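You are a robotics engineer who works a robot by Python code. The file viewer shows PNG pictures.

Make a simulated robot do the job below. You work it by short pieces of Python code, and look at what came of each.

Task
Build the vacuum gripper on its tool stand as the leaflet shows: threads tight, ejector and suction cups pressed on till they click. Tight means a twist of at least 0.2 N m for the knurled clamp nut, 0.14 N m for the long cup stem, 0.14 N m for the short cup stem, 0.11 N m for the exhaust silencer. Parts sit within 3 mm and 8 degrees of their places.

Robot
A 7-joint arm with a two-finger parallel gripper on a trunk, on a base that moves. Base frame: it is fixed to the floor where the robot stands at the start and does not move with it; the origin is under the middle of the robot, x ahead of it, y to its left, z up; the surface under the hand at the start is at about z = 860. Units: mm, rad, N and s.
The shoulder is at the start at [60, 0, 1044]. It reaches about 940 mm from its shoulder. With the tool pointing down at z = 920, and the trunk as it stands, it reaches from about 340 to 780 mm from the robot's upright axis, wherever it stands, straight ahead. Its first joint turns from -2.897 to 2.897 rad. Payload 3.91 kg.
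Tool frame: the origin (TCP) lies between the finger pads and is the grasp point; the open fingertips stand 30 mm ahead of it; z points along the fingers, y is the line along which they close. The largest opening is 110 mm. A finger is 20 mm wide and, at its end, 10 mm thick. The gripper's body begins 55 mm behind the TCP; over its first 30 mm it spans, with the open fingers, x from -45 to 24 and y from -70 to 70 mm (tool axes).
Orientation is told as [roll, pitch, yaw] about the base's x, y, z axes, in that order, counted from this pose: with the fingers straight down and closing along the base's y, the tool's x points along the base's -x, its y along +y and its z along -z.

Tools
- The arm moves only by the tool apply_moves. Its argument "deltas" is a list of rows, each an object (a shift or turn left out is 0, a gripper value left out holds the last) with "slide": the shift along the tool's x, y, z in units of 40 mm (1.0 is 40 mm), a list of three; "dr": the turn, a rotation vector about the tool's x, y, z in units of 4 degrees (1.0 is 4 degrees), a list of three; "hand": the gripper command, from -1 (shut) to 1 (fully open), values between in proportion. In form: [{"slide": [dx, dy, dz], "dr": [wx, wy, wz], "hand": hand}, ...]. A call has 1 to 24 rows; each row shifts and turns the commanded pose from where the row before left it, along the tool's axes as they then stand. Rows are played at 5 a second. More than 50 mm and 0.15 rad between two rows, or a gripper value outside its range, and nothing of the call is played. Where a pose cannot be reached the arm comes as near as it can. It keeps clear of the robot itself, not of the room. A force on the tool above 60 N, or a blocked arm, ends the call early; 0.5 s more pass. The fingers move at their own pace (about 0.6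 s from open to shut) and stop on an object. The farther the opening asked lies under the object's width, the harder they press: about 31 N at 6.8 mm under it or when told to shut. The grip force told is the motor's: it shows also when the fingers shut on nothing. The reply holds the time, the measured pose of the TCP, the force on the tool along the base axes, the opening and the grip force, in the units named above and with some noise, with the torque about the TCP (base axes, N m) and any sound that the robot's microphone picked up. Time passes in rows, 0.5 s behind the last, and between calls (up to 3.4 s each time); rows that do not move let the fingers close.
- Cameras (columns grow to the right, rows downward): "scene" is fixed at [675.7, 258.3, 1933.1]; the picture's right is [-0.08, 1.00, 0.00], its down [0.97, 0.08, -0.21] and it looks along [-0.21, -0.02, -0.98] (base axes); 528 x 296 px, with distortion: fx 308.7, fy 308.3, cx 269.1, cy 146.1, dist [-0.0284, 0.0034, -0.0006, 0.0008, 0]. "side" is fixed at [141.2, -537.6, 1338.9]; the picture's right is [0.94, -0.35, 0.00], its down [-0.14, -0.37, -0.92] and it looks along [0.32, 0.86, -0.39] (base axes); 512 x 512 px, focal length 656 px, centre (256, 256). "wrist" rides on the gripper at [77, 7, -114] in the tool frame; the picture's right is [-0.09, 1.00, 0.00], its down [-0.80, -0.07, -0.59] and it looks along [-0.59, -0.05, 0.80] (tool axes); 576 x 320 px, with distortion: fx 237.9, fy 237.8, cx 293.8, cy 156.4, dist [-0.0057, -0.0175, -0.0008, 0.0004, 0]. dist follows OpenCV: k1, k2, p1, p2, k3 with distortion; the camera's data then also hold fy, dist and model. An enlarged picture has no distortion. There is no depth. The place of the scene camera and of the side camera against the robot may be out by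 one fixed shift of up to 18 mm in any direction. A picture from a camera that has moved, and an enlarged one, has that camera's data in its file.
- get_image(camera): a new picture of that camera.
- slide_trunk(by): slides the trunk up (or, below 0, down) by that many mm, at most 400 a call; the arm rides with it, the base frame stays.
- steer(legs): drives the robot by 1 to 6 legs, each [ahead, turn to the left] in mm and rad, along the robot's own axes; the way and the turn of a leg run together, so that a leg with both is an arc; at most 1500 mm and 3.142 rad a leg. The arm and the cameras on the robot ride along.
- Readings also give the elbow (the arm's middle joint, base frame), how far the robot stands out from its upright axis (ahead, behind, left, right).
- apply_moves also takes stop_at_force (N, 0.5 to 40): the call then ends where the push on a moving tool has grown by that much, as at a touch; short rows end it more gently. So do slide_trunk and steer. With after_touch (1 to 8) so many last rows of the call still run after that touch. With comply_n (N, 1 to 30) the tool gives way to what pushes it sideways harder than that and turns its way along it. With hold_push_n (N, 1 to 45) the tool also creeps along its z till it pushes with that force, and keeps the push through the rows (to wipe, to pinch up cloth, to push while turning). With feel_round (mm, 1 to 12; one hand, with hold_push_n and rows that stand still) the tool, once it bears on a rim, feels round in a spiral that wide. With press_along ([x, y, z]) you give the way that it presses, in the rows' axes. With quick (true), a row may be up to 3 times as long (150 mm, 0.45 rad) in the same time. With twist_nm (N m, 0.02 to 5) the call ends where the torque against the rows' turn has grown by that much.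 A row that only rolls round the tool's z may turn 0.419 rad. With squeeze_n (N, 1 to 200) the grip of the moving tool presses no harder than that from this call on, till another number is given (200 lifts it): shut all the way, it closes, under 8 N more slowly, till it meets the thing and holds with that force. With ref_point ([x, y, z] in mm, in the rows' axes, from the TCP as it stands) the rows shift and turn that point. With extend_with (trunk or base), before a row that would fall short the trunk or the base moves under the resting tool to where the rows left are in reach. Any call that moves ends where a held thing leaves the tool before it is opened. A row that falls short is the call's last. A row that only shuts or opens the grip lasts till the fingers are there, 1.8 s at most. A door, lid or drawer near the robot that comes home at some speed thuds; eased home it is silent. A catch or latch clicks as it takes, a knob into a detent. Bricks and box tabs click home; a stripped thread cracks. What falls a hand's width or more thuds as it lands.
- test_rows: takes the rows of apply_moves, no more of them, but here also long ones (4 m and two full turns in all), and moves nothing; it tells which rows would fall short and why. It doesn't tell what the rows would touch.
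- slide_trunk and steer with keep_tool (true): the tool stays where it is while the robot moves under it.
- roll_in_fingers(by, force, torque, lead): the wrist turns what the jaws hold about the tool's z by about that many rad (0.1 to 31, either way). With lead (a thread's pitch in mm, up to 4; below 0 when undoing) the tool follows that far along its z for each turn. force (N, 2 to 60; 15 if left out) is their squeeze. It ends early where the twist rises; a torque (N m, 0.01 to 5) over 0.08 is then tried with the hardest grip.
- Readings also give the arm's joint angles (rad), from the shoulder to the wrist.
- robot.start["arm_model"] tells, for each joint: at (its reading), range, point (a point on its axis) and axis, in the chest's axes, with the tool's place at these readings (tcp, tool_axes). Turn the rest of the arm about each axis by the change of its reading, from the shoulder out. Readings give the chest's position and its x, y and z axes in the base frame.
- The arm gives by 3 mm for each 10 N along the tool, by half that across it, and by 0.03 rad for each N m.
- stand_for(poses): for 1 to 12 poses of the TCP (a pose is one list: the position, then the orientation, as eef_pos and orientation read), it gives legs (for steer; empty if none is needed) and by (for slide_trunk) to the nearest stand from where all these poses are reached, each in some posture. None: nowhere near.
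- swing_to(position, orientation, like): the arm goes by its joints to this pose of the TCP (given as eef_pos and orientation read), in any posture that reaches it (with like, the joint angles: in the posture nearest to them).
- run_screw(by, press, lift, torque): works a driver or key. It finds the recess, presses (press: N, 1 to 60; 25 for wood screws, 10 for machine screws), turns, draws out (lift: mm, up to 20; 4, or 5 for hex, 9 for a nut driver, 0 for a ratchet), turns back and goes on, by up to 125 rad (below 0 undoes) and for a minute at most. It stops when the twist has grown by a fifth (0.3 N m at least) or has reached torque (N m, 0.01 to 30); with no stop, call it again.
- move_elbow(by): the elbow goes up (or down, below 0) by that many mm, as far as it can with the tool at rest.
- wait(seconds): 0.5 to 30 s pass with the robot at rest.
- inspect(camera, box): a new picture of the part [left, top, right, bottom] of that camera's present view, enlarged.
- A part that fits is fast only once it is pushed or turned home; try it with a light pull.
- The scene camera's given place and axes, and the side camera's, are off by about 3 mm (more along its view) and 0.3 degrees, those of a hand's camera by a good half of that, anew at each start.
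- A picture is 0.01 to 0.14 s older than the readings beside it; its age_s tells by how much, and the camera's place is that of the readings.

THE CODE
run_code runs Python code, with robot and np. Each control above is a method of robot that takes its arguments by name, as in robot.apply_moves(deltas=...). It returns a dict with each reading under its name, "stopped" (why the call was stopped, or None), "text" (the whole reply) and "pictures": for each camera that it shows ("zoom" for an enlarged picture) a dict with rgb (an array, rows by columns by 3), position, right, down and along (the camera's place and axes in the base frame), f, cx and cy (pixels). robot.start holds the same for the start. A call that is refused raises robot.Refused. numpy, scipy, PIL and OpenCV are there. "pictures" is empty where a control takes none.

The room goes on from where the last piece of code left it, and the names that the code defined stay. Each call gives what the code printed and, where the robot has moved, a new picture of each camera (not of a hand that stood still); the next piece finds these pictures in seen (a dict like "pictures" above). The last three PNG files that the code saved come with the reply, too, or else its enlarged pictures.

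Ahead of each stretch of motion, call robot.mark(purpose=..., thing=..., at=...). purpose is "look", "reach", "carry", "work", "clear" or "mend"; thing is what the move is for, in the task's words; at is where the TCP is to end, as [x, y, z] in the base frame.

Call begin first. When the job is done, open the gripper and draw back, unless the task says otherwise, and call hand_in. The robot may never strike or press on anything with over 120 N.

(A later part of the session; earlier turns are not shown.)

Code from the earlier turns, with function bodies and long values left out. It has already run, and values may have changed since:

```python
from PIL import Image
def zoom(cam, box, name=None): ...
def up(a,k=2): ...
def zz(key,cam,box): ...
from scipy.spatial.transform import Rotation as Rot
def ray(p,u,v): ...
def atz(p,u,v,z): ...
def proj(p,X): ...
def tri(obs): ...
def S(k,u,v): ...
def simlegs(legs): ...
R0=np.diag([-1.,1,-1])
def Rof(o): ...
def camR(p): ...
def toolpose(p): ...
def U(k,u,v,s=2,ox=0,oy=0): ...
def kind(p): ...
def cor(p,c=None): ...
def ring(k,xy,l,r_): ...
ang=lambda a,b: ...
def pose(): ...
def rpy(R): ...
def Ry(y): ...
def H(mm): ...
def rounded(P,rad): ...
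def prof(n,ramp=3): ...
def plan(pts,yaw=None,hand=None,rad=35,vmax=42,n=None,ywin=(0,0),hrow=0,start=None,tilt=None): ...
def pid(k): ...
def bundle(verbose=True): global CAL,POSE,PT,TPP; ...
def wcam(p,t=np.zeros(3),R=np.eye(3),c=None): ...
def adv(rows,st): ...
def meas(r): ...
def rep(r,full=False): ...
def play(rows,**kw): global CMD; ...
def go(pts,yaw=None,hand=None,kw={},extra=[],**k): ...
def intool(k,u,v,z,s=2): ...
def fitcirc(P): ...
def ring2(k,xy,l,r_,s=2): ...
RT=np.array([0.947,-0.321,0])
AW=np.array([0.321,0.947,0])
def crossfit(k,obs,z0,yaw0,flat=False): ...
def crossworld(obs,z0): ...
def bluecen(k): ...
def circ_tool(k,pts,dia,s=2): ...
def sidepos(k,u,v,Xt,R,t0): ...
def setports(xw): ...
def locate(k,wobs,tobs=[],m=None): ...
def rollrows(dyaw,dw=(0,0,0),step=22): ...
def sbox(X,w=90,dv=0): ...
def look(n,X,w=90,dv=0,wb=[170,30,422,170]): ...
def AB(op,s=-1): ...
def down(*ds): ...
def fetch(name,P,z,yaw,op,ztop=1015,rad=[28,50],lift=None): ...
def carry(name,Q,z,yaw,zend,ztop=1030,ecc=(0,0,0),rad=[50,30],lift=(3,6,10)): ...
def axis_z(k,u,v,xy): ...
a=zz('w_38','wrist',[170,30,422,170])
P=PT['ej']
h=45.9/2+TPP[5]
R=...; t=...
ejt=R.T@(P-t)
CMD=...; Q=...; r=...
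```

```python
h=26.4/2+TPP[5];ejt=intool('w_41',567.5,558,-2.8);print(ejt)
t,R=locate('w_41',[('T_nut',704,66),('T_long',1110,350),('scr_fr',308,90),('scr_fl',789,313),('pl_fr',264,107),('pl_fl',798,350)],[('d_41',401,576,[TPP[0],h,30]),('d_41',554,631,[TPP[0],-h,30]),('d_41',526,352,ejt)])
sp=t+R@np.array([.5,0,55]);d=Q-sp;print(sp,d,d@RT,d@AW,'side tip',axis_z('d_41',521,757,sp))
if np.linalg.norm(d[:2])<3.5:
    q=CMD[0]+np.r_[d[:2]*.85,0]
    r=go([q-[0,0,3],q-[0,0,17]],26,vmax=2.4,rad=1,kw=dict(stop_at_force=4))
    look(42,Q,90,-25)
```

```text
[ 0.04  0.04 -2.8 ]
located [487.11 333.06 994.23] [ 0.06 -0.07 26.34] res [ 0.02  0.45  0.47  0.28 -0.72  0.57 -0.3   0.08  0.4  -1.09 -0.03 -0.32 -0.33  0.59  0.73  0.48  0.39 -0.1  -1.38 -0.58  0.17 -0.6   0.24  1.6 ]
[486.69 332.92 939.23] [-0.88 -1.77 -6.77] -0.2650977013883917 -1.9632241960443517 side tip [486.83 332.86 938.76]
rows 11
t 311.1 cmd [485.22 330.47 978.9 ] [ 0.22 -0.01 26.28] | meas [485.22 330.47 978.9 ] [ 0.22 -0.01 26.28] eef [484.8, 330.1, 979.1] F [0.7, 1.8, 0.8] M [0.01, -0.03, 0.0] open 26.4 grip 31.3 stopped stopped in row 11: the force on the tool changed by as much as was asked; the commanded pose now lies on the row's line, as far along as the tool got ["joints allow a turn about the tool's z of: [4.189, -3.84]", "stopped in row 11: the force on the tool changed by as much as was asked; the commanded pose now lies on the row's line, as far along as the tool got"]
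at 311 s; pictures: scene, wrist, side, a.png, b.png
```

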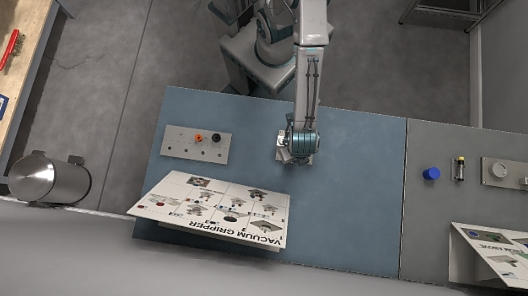

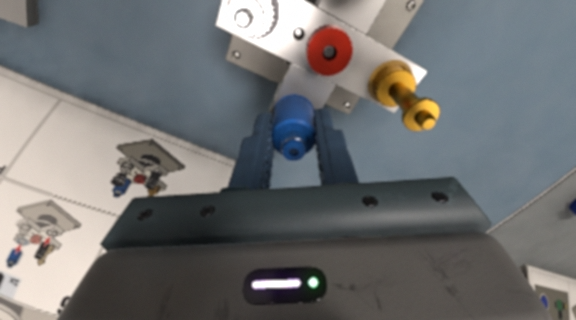

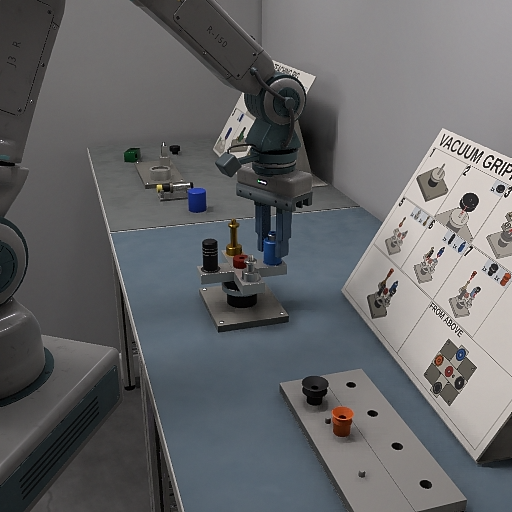

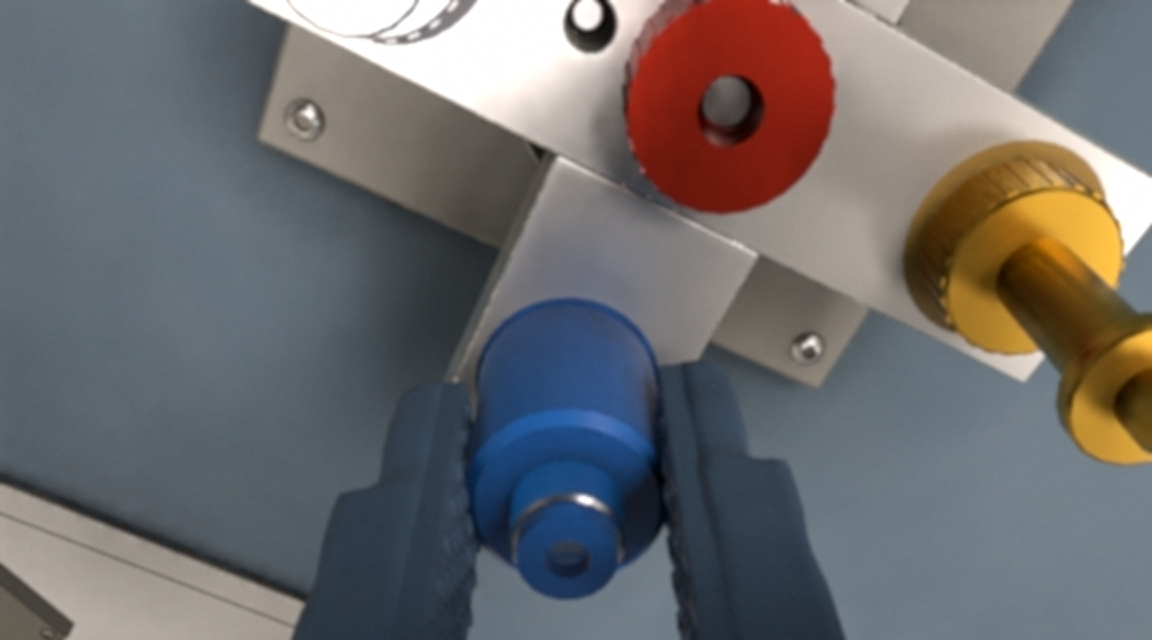

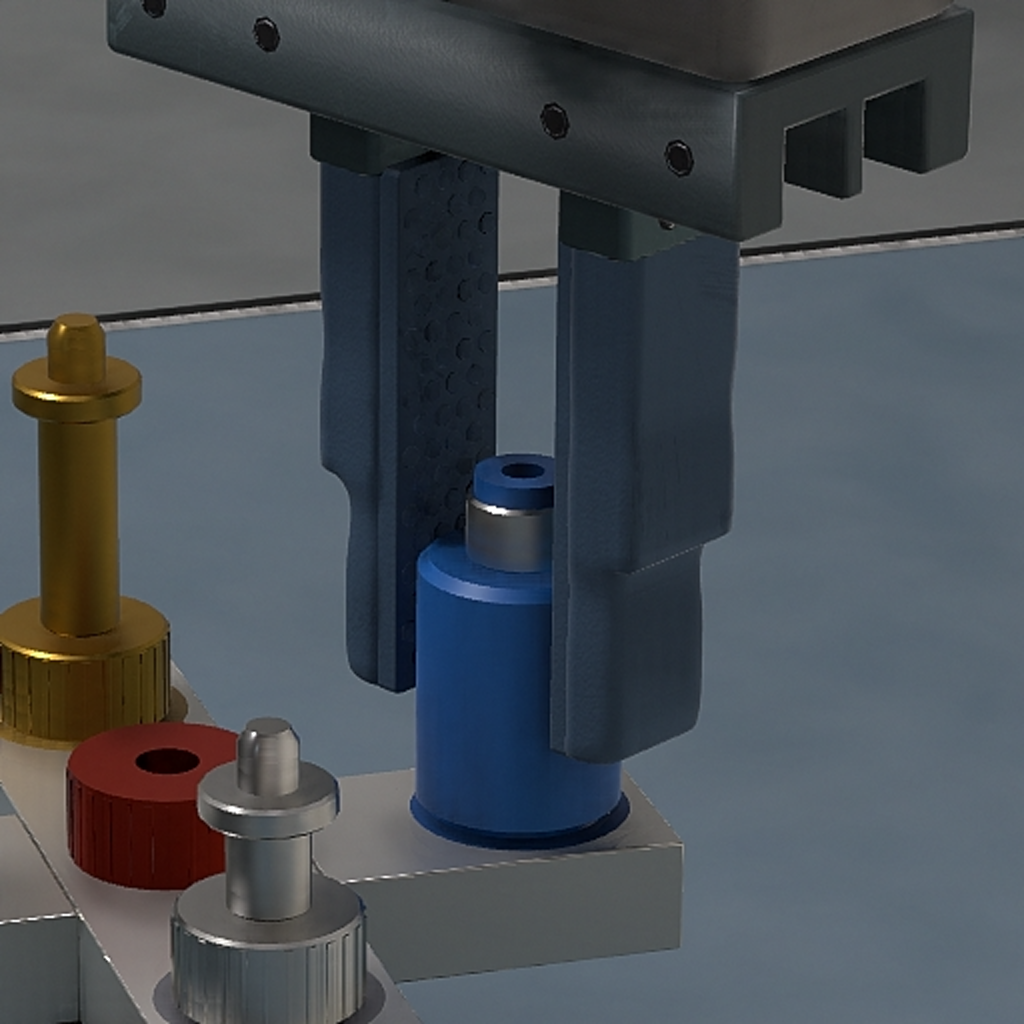

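```python
print('top before',axis_z('d_42',523,470,Q))
robot.mark(purpose='work',thing='ejector',at=[Q[0],Q[1],976])
r=play([{'slide':(CMD[1].T@[.3,.4,-.5]/40).tolist()}]+down(*[1]*11)+[{},{}],stop_at_force=25);print(r['text'])
look(43,Q,90,-25)
```

```text
top before [485.96 331.08 981.39]
t 314.4 cmd [486.13 331.03 977.53] [ 0.06  0.02 26.33] | meas [486.13 331.03 977.53] [ 0.06  0.02 26.33] eef [486.5, 331.1, 977.0] F [-3.3, 0.3, -1.1] M [0.02, -0.07, 0.08] open 26.4 grip 31.1 stopped stopped in row 14: the force on the tool changed by as much as was asked; the commanded pose now lies on the row's line, as far along as the tool got ['mean force: [0.81, 0.38, 26.63]', "joints allow a turn about the tool's z of: [4.189, -3.84]", 'heard: snap', "stopped in row 14: the force on the tool changed by as much as was asked; the commanded pose now lies on the row's line, as far along as the tool got"]
t: 314.4
eef_pos: [486.5, 331.1, 977.0]
orientation: [0.002, 0.0, 0.46]
wrist_force: [-3.3, 0.3, -1.1]
mean force: [0.81, 0.38, 26.63]
moment: [0.02, -0.07, 0.08]
opening: 26.4
gripper_force: 31.1
joint angles: [0.37, 0.332, -0.375, 2.014, 0.166, 0.824, -0.393]
elbow: [204.4, 303.9, 1395.2]
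joints allow a turn about the tool's z of: [4.189, -3.84]
trunk travel left (down, up): [-490.0, 120.0]
robot x, y, heading: [28.0, 189.1, 0.907]
stands out: [453.0, 253.0, 258.0, 336.0]
chest position: [25.6, 189.8, 1044.6]
chest axes: [[0.6164, 0.7874, 0.0001], [-0.7874, 0.6164, -0.0002], [-0.0003, 0.0, 1.0]]
heard: snap
stopped in row 14: the force on the tool changed by as much as was asked; the commanded pose now lies on the row's line, as far along as the tool got
at 314 s; pictures: scene, wrist, side, a.png, b.png
```

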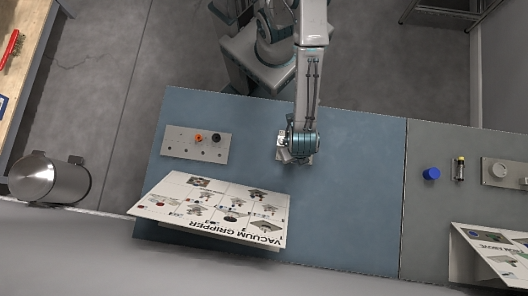

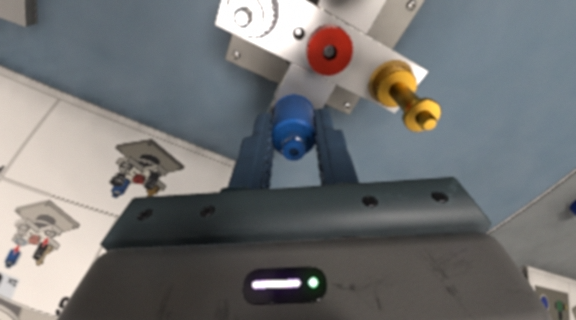

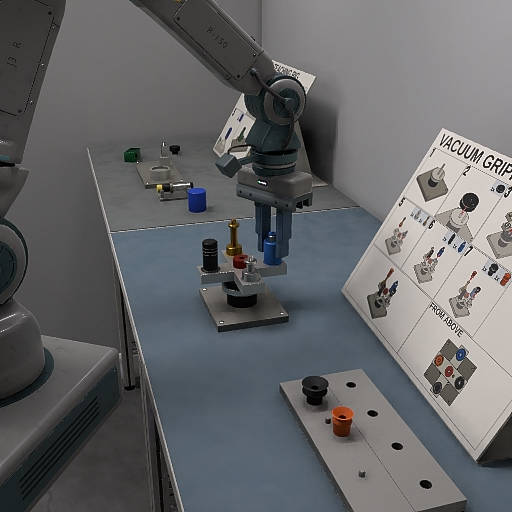

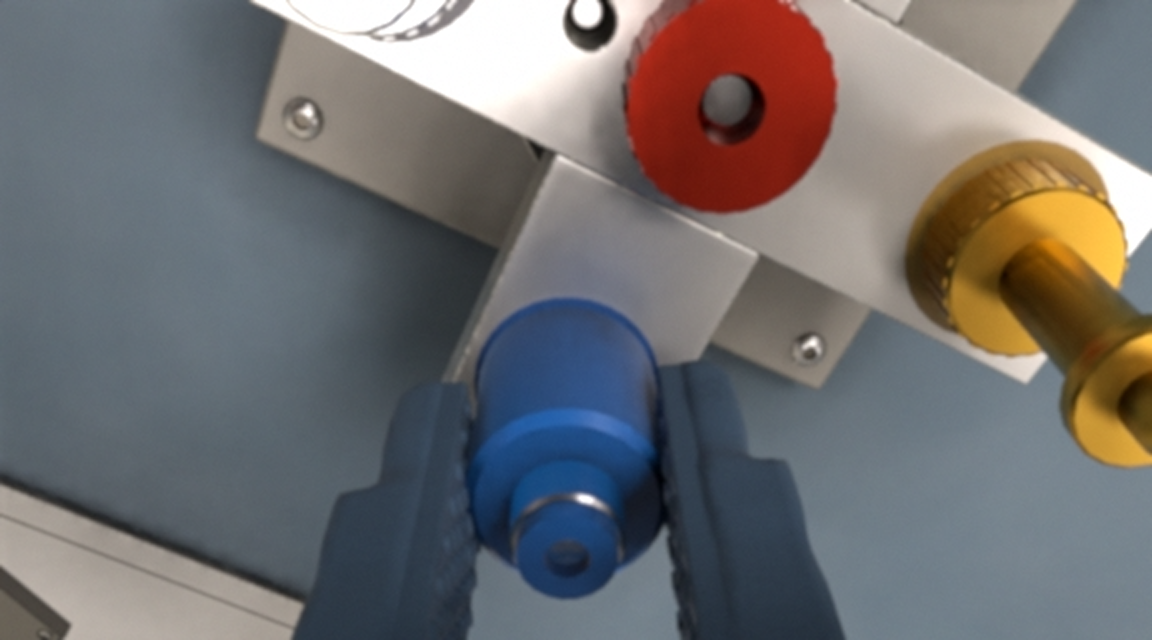

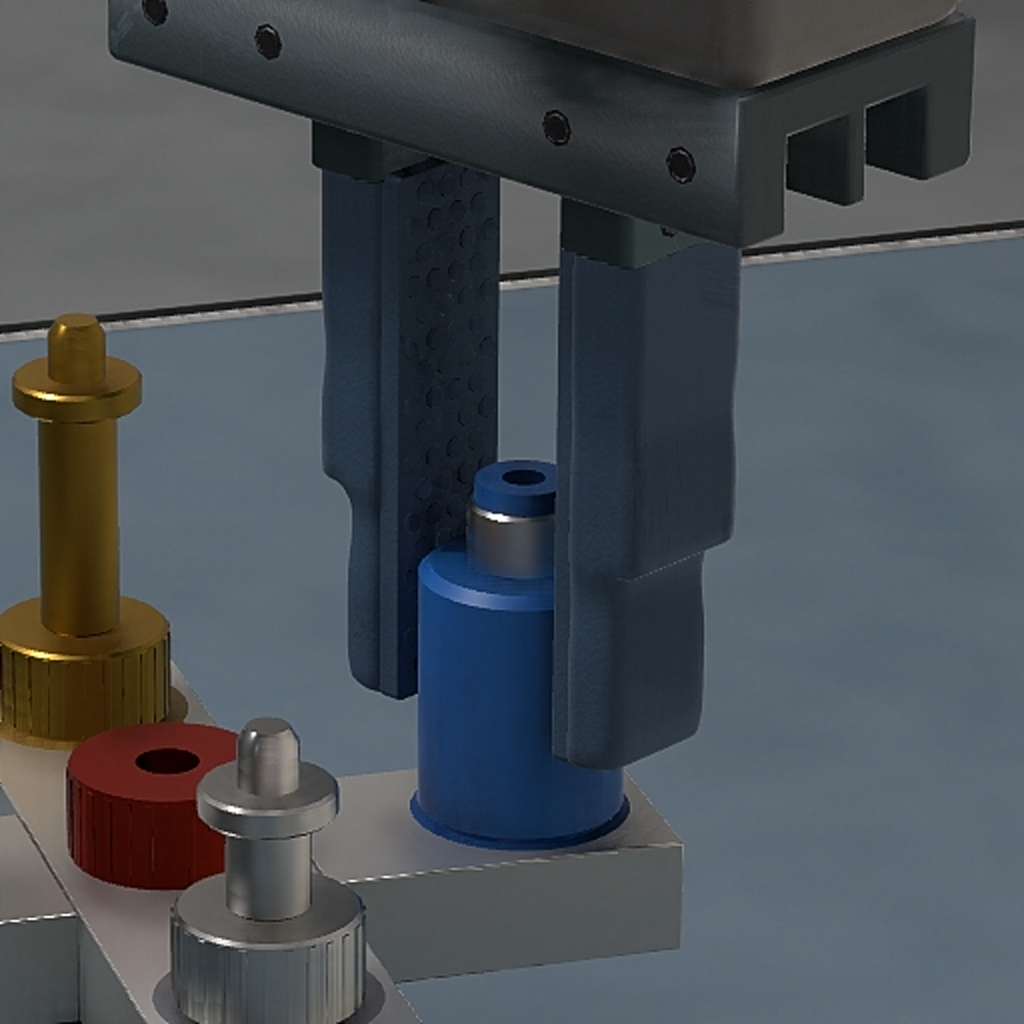

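```python
r=play(down(-.6,-.6)+[{},{},{}]);print(r['text'])
a=zz('d_44','side',sbox(Q,90,-25));Image.fromarray(up(a,2)).save('b.png')
```

```text
t 315.4 cmd [486.13 331.03 978.73] [ 0.06  0.02 26.33] | meas [486.18 331.03 977.54] [ 0.07  0.04 26.33] eef [486.5, 331.1, 977.0] F [-5.9, -1.2, -1.5] M [0.03, -0.21, 0.05] open 26.4 grip 30.2 stopped None ['mean force: [-5.19, -0.08, -2.33]', "joints allow a turn about the tool's z of: [4.189, -3.84]"]
t: 315.4
eef_pos: [486.5, 331.1, 977.0]
orientation: [0.002, 0.0, 0.46]
wrist_force: [-5.9, -1.2, -1.5]
mean force: [-5.19, -0.08, -2.33]
moment: [0.03, -0.21, 0.05]
opening: 26.4
gripper_force: 30.2
joint angles: [0.372, 0.333, -0.375, 2.014, 0.168, 0.826, -0.394]
elbow: [207.0, 306.6, 1392.1]
joints allow a turn about the tool's z of: [4.189, -3.84]
trunk travel left (down, up): [-490.0, 120.0]
robot x, y, heading: [28.0, 189.2, 0.907]
stands out: [453.0, 253.0, 258.0, 336.0]
chest position: [25.5, 189.9, 1044.8]
chest axes: [[0.6164, 0.7874, 0.0002], [-0.7874, 0.6164, -0.0003], [-0.0004, 0.0, 1.0]]
at 315 s; pictures: scene, wrist, side, b.png
```

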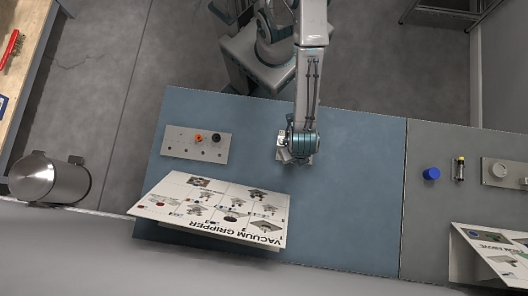

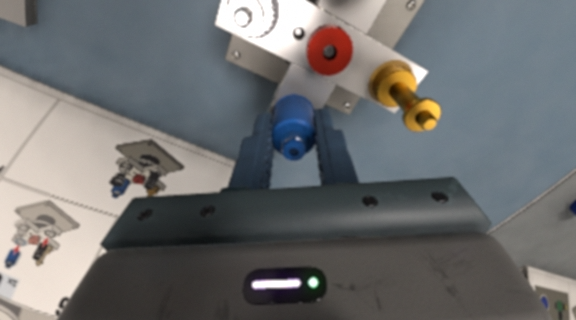

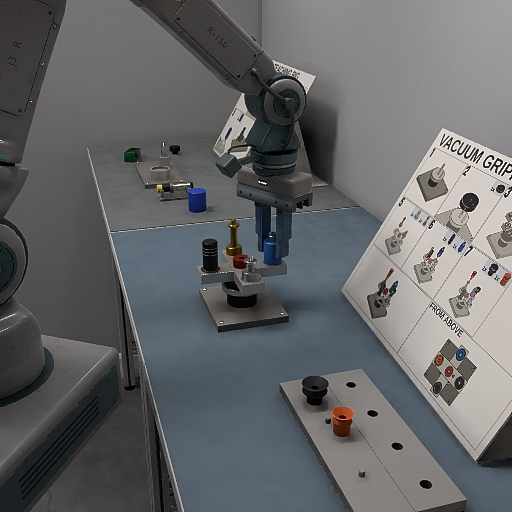

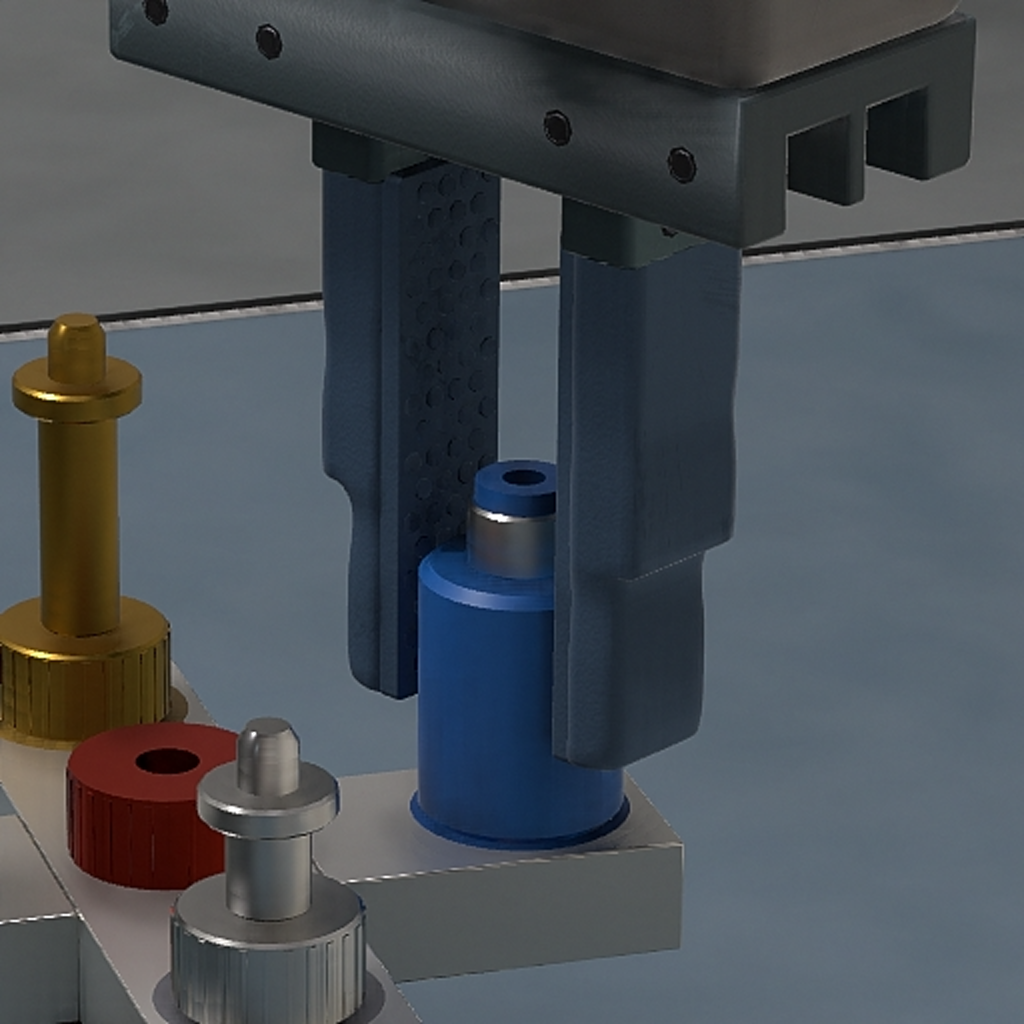

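```python
CMD=(np.array([486.7,331.1,978.3]),CMD[1])
robot.mark(purpose='clear',thing='ejector',at=[Q[0],Q[1],1030])
play([{'hand':H(48)}])
P=PT['cupk']
r=fetch('black suction cup',P,910,26,50,ztop=1034,rad=[22,60])
look(45,[P[0],P[1],905],110)
```

```text
t 316.4 cmd [486.7 331.1 978.3] [ 0.06  0.02 26.33] | meas [486.19 331.08 977.59] [ 0.07  0.01 26.32] eef [486.5, 331.2, 977.1] F [-0.3, -0.6, -0.6] M [0.0, 0.0, 0.01] open 48.2 grip 0.0 stopped None ['mean force: [-0.2, 0.1, 0.09]', "joints allow a turn about the tool's z of: [4.189, -3.84]"]
15 every row is in reach
t 319.8 cmd [431.39  55.44 910.  ] [ 0.  0. 26.] | meas [434.18  55.34 908.05] [-0.14 -0.22 25.84] eef [434.3, 55.1, 907.5] F [-0.3, 0.4, 0.3] M [-0.03, 0.01, 0.0] open 48.2 grip 0.1 stopped None ["joints allow a turn about the tool's z of: [4.887, -3.142]"]
at 320 s; pictures: scene, wrist, side, a.png, b.png
```

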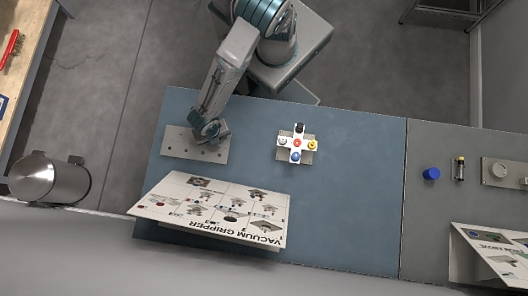

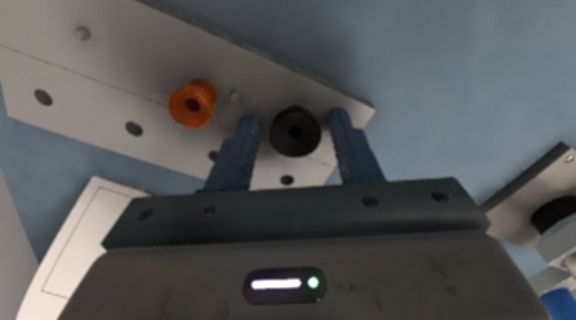

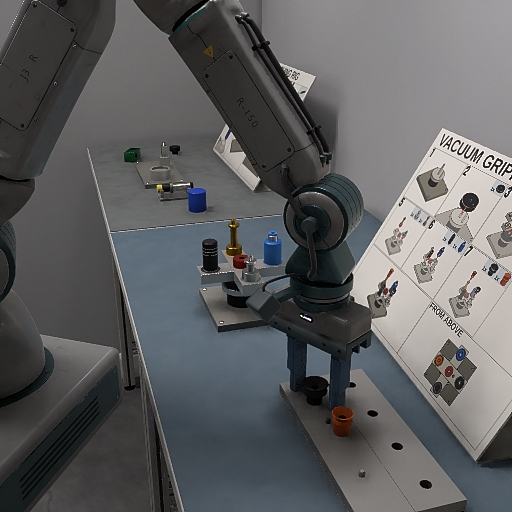

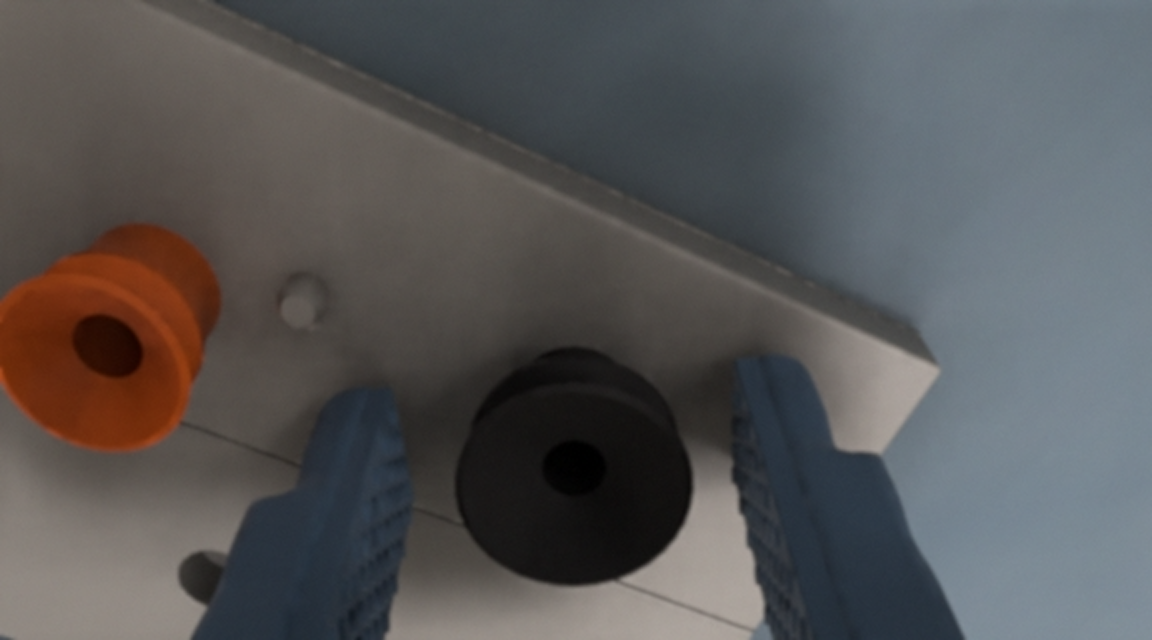

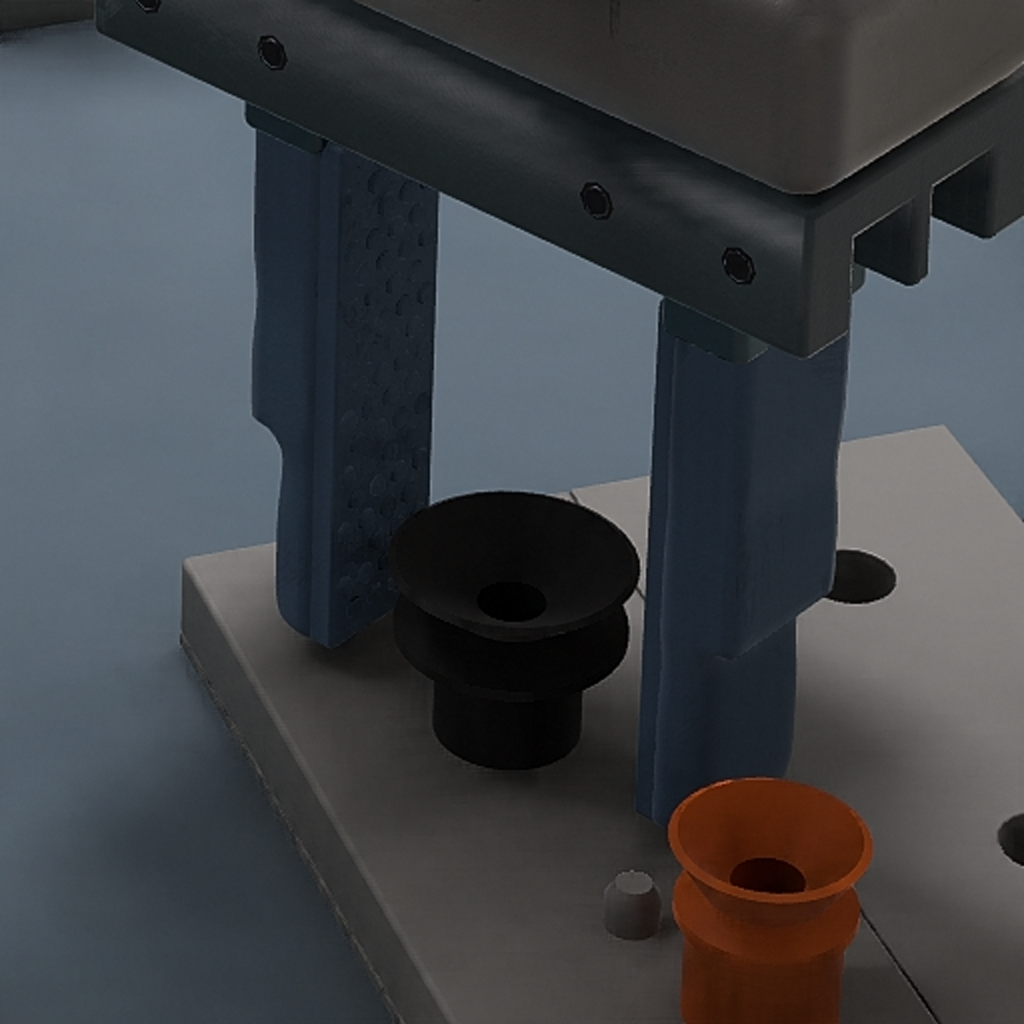

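```python
h=48.2/2+TPP[5]
t,R=locate('w_45',[('peg',298,311)],[('d_45',329,647,[TPP[0],h,30]),('d_45',636,811,[TPP[0],-h,30])])
c=fitcirc([intool('w_45',u,v,t[2]-897.6) for u,v in[(456,485),(692,485),(574,584),(574,391)]]);print(c,R.T@(P-t))
e=np.clip(c[0],-3,3)
r=play([{'slide':[.7*e[0]/40,.9*e[1]/40,0]},{},{'hand':-1},{}])
look(46,[P[0],P[1],905],110)
```

```text
located [434.2   55.64 907.02] [-0.12 -0.22 25.87] res [ 0.02  0.37 -1.29  0.15  0.07  0.37  0.14  0.68  1.43  0.35 -0.98 -0.96]
(array([1.93, 1.09]), np.float64(31.12818458616552)) [2.65 1.06 9.41]
t 321.2 cmd [429.75  55.73 910.  ] [ 0.  0. 26.] | meas [430.1  55.8 907.5] [-0.08 -0.18 25.87] eef [430.2, 55.8, 906.7] F [-1.0, 0.9, 0.1] M [0.02, 0.0, -0.02] open 30.3 grip 30.6 stopped None ['mean force: [0.01, 0.17, -0.08]', "joints allow a turn about the tool's z of: [4.887, -3.142]"]
at 321 s; pictures: scene, wrist, side, a.png, b.png
```

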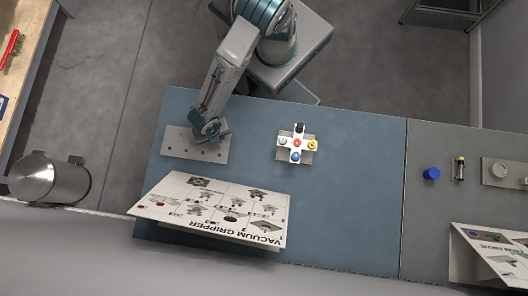

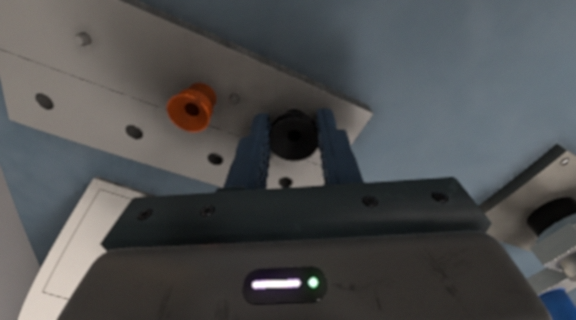

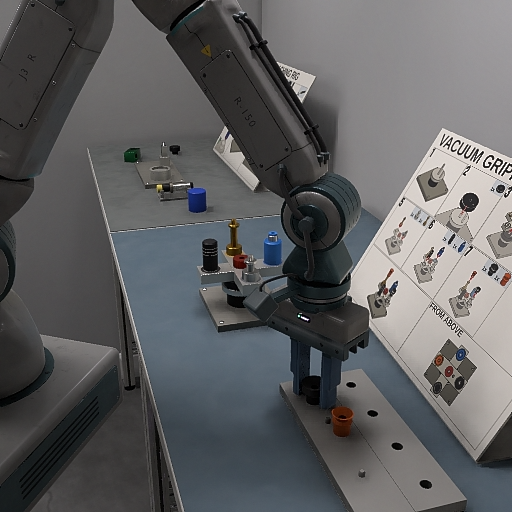

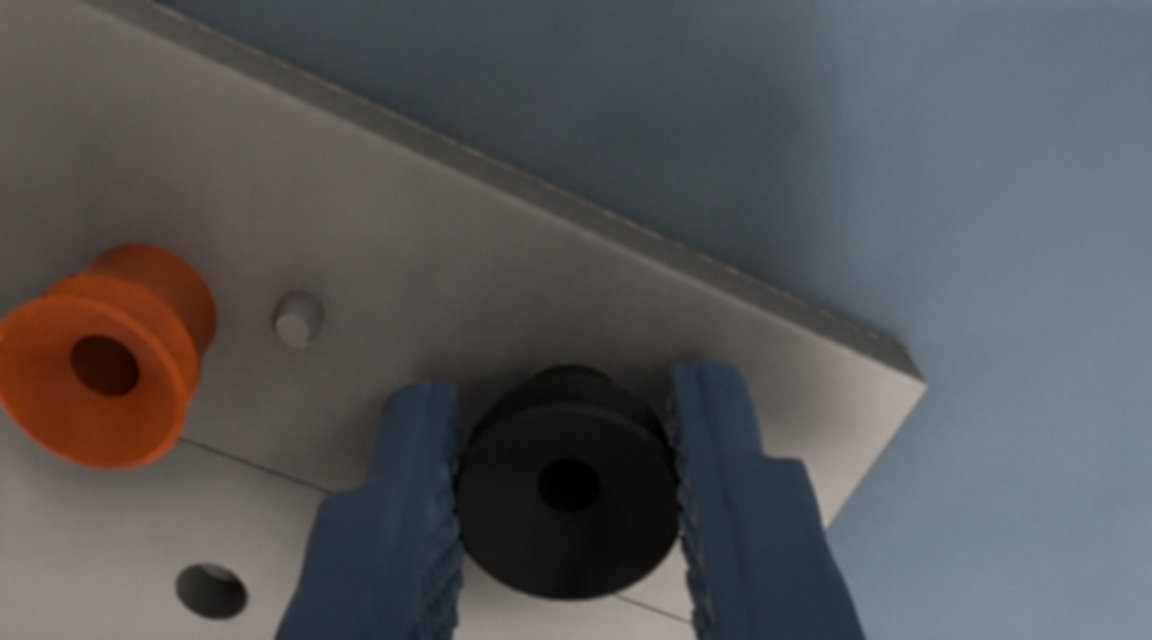

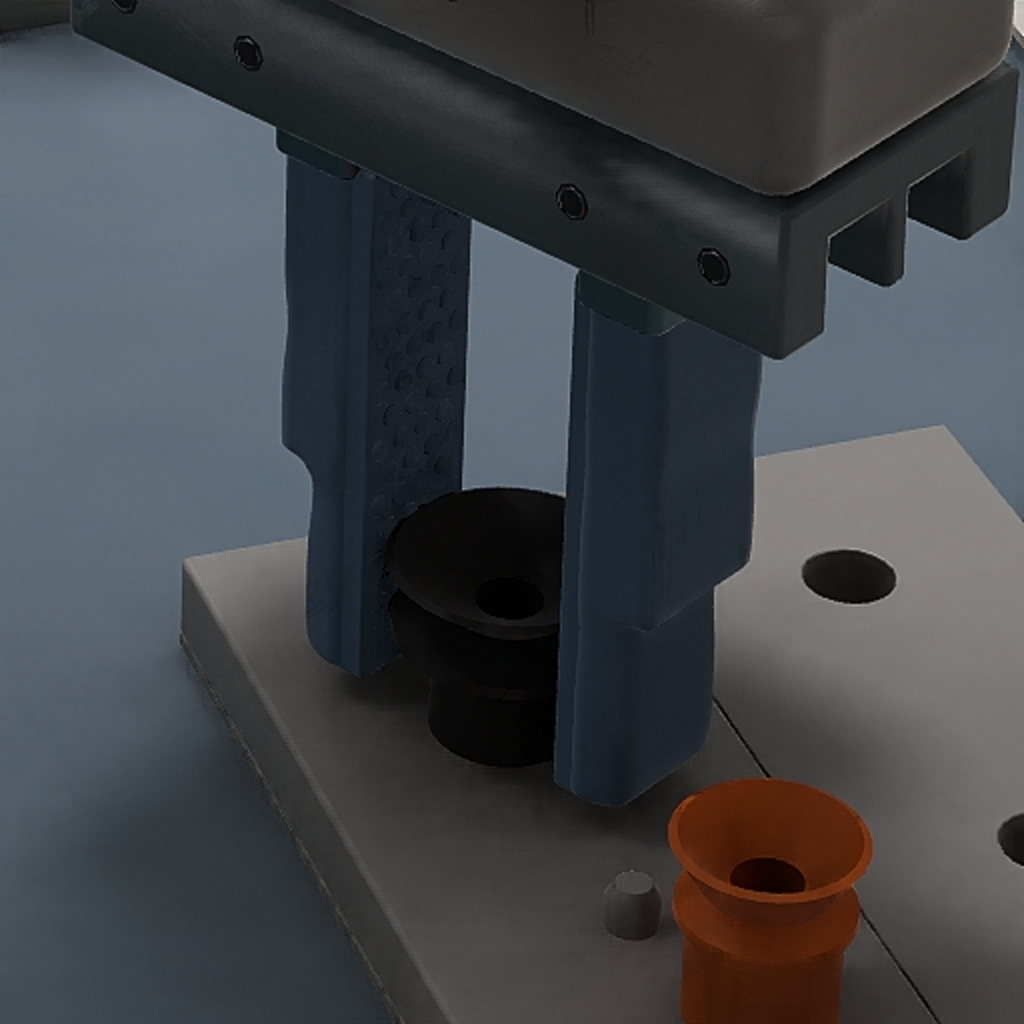

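```python
c=fitcirc([intool('w_46',u,v,9.4) for u,v in[(466,555),(670,551),(569,600),(569,410)]]);print(c)
Q=PT['T_short'];CMD=(np.array([430.,55.7,908.3]),CMD[1])
r=carry('black suction cup',Q,1010.5,26,996,ztop=1035,rad=[60,20],ecc=(-.7,0,0))
look(47,Q,90,-5,wb=[150,20,438,180])
```

```text
(array([-0.9 , -0.15]), np.float64(31.247565789478383))
16 every row is in reach
t 324.8 cmd [ 433.14  285.08 1010.5 ] [ 0.  0. 26.] | meas [ 433.43  284.87 1012.37] [-0.08 -0.2  25.86] eef [433.3, 284.8, 1011.8] F [-0.1, 0.1, 0.6] M [0.02, 0.0, -0.01] open 30.3 grip 30.7 stopped None ["joints allow a turn about the tool's z of: [3.491, -2.618]"]
at 325 s; pictures: scene, wrist, side, a.png, b.png
```

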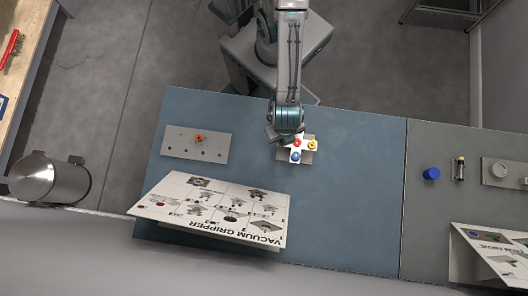

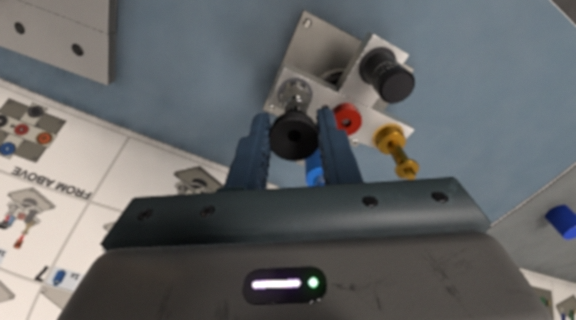

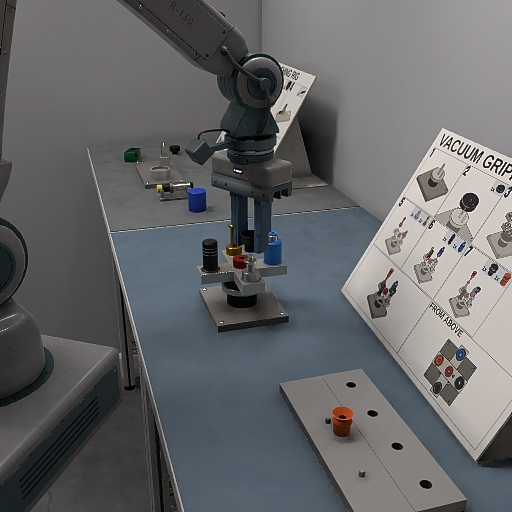

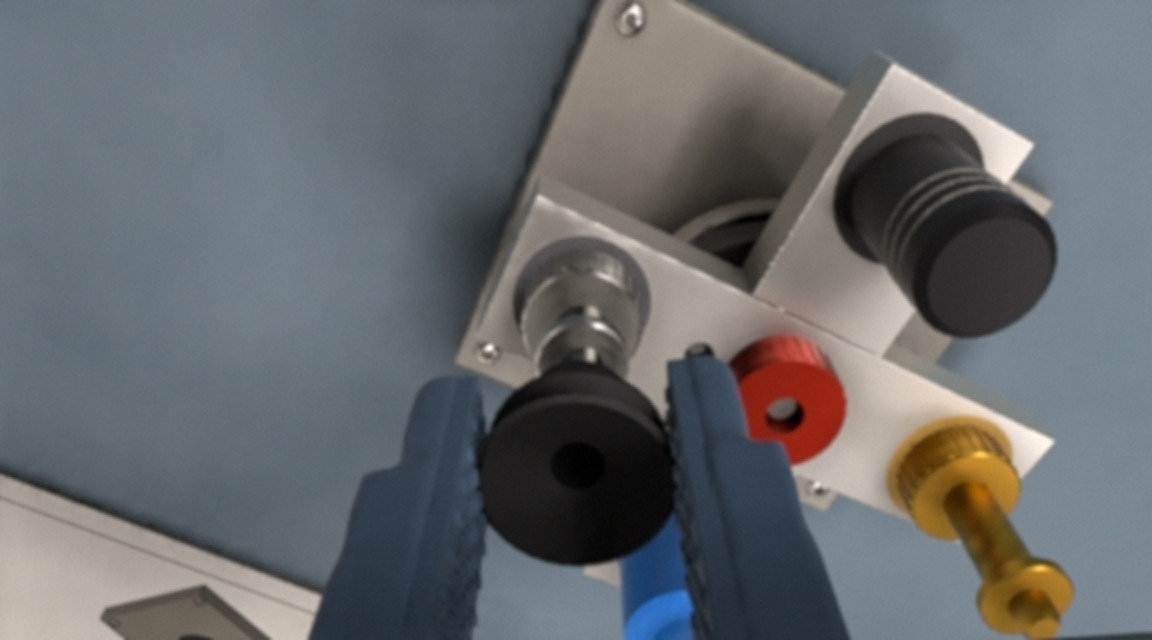

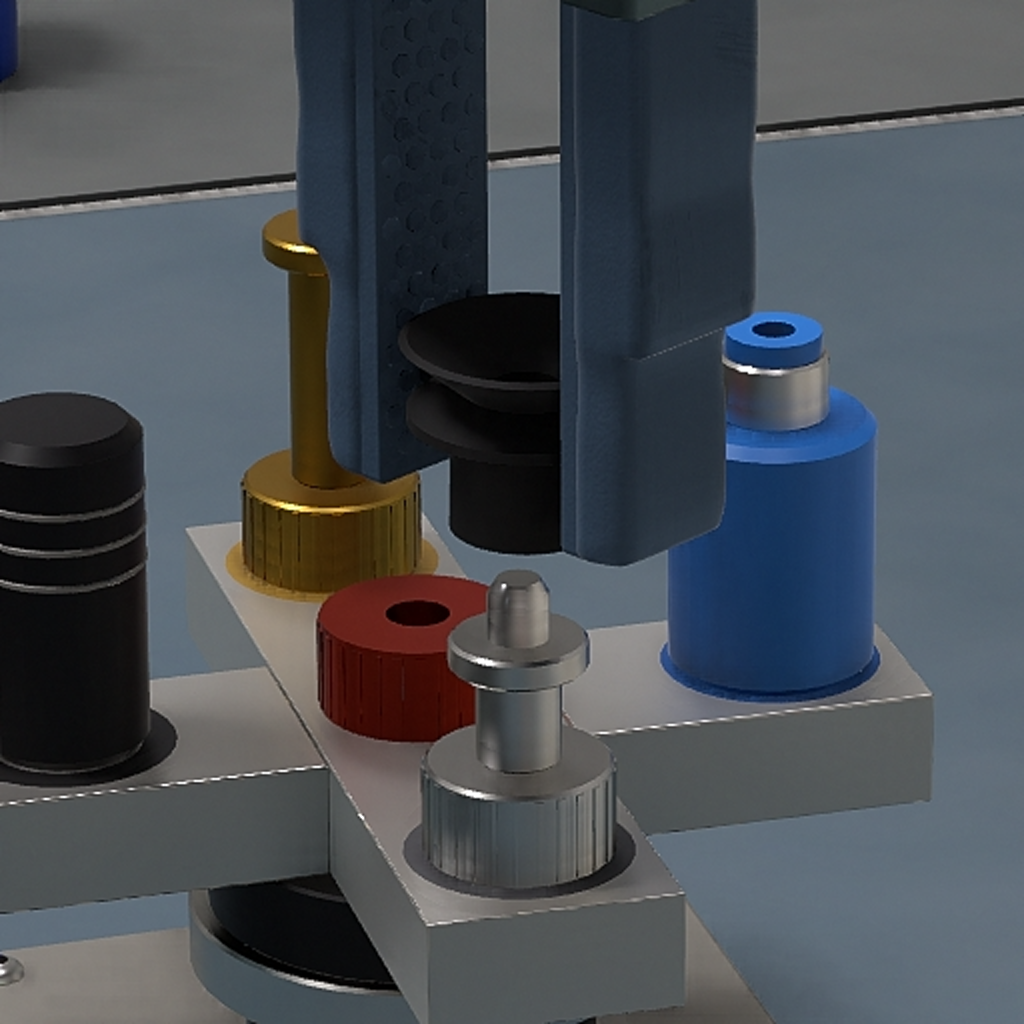

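```python
h=30.3/2+TPP[5]
t,R=locate('w_47',[('T_nut',785,414),('scr_nr',630,21),('scr_fr',488,354),('pl_fr',455,362),('scr_fl',817,491)],[('d_47',383,481,[TPP[0],h,30]),('d_47',561,548,[TPP[0],-h,30])])
sp=t+R@np.array([-.8,0,34]);d=Q-sp;print(sp,d,'cup bottom',axis_z('d_47',524,524,sp))
q=CMD[0]+[-.4,.6,0]
r=go([q-[0,0,3],q-[0,0,18]],26,vmax=2.4,rad=1,kw=dict(stop_at_force=4))
look(48,Q,90,-5,wb=[150,20,438,180])
```

```text
located [ 433.75  284.36 1012.46] [-0.08 -0.15 25.88] res [ 0.41 -0.63  0.12 -0.22  0.46  0.13 -0.36  1.38 -0.08 -0.85 -0.57 -0.23  0.11  0.58  1.14 -1.18 -1.63 -0.57  1.39  0.39]
[434.58 284.71 978.47] [-0.8   0.67 -8.12] cup bottom [433.94 284.94 977.91]
rows 11
t 327.3 cmd [432.63 284.89 996.28] [-0.43 -0.12 25.88] | meas [432.63 284.89 996.28] [-0.43 -0.12 25.88] eef [432.9, 284.0, 995.5] F [-0.3, 0.5, -0.5] M [-0.15, -0.13, 0.02] open 30.3 grip 31.2 stopped stopped in row 10: the force on the tool changed by as much as was asked; the commanded pose now lies on the row's line, as far along as the tool got ["joints allow a turn about the tool's z of: [4.538, -2.618]", 'heard: snap', "stopped in row 10: the force on the tool changed by as much as was asked; the commanded pose now lies on the row's line, as far along as the tool got"]
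at 327 s; pictures: scene, wrist, side, a.png, b.png
```

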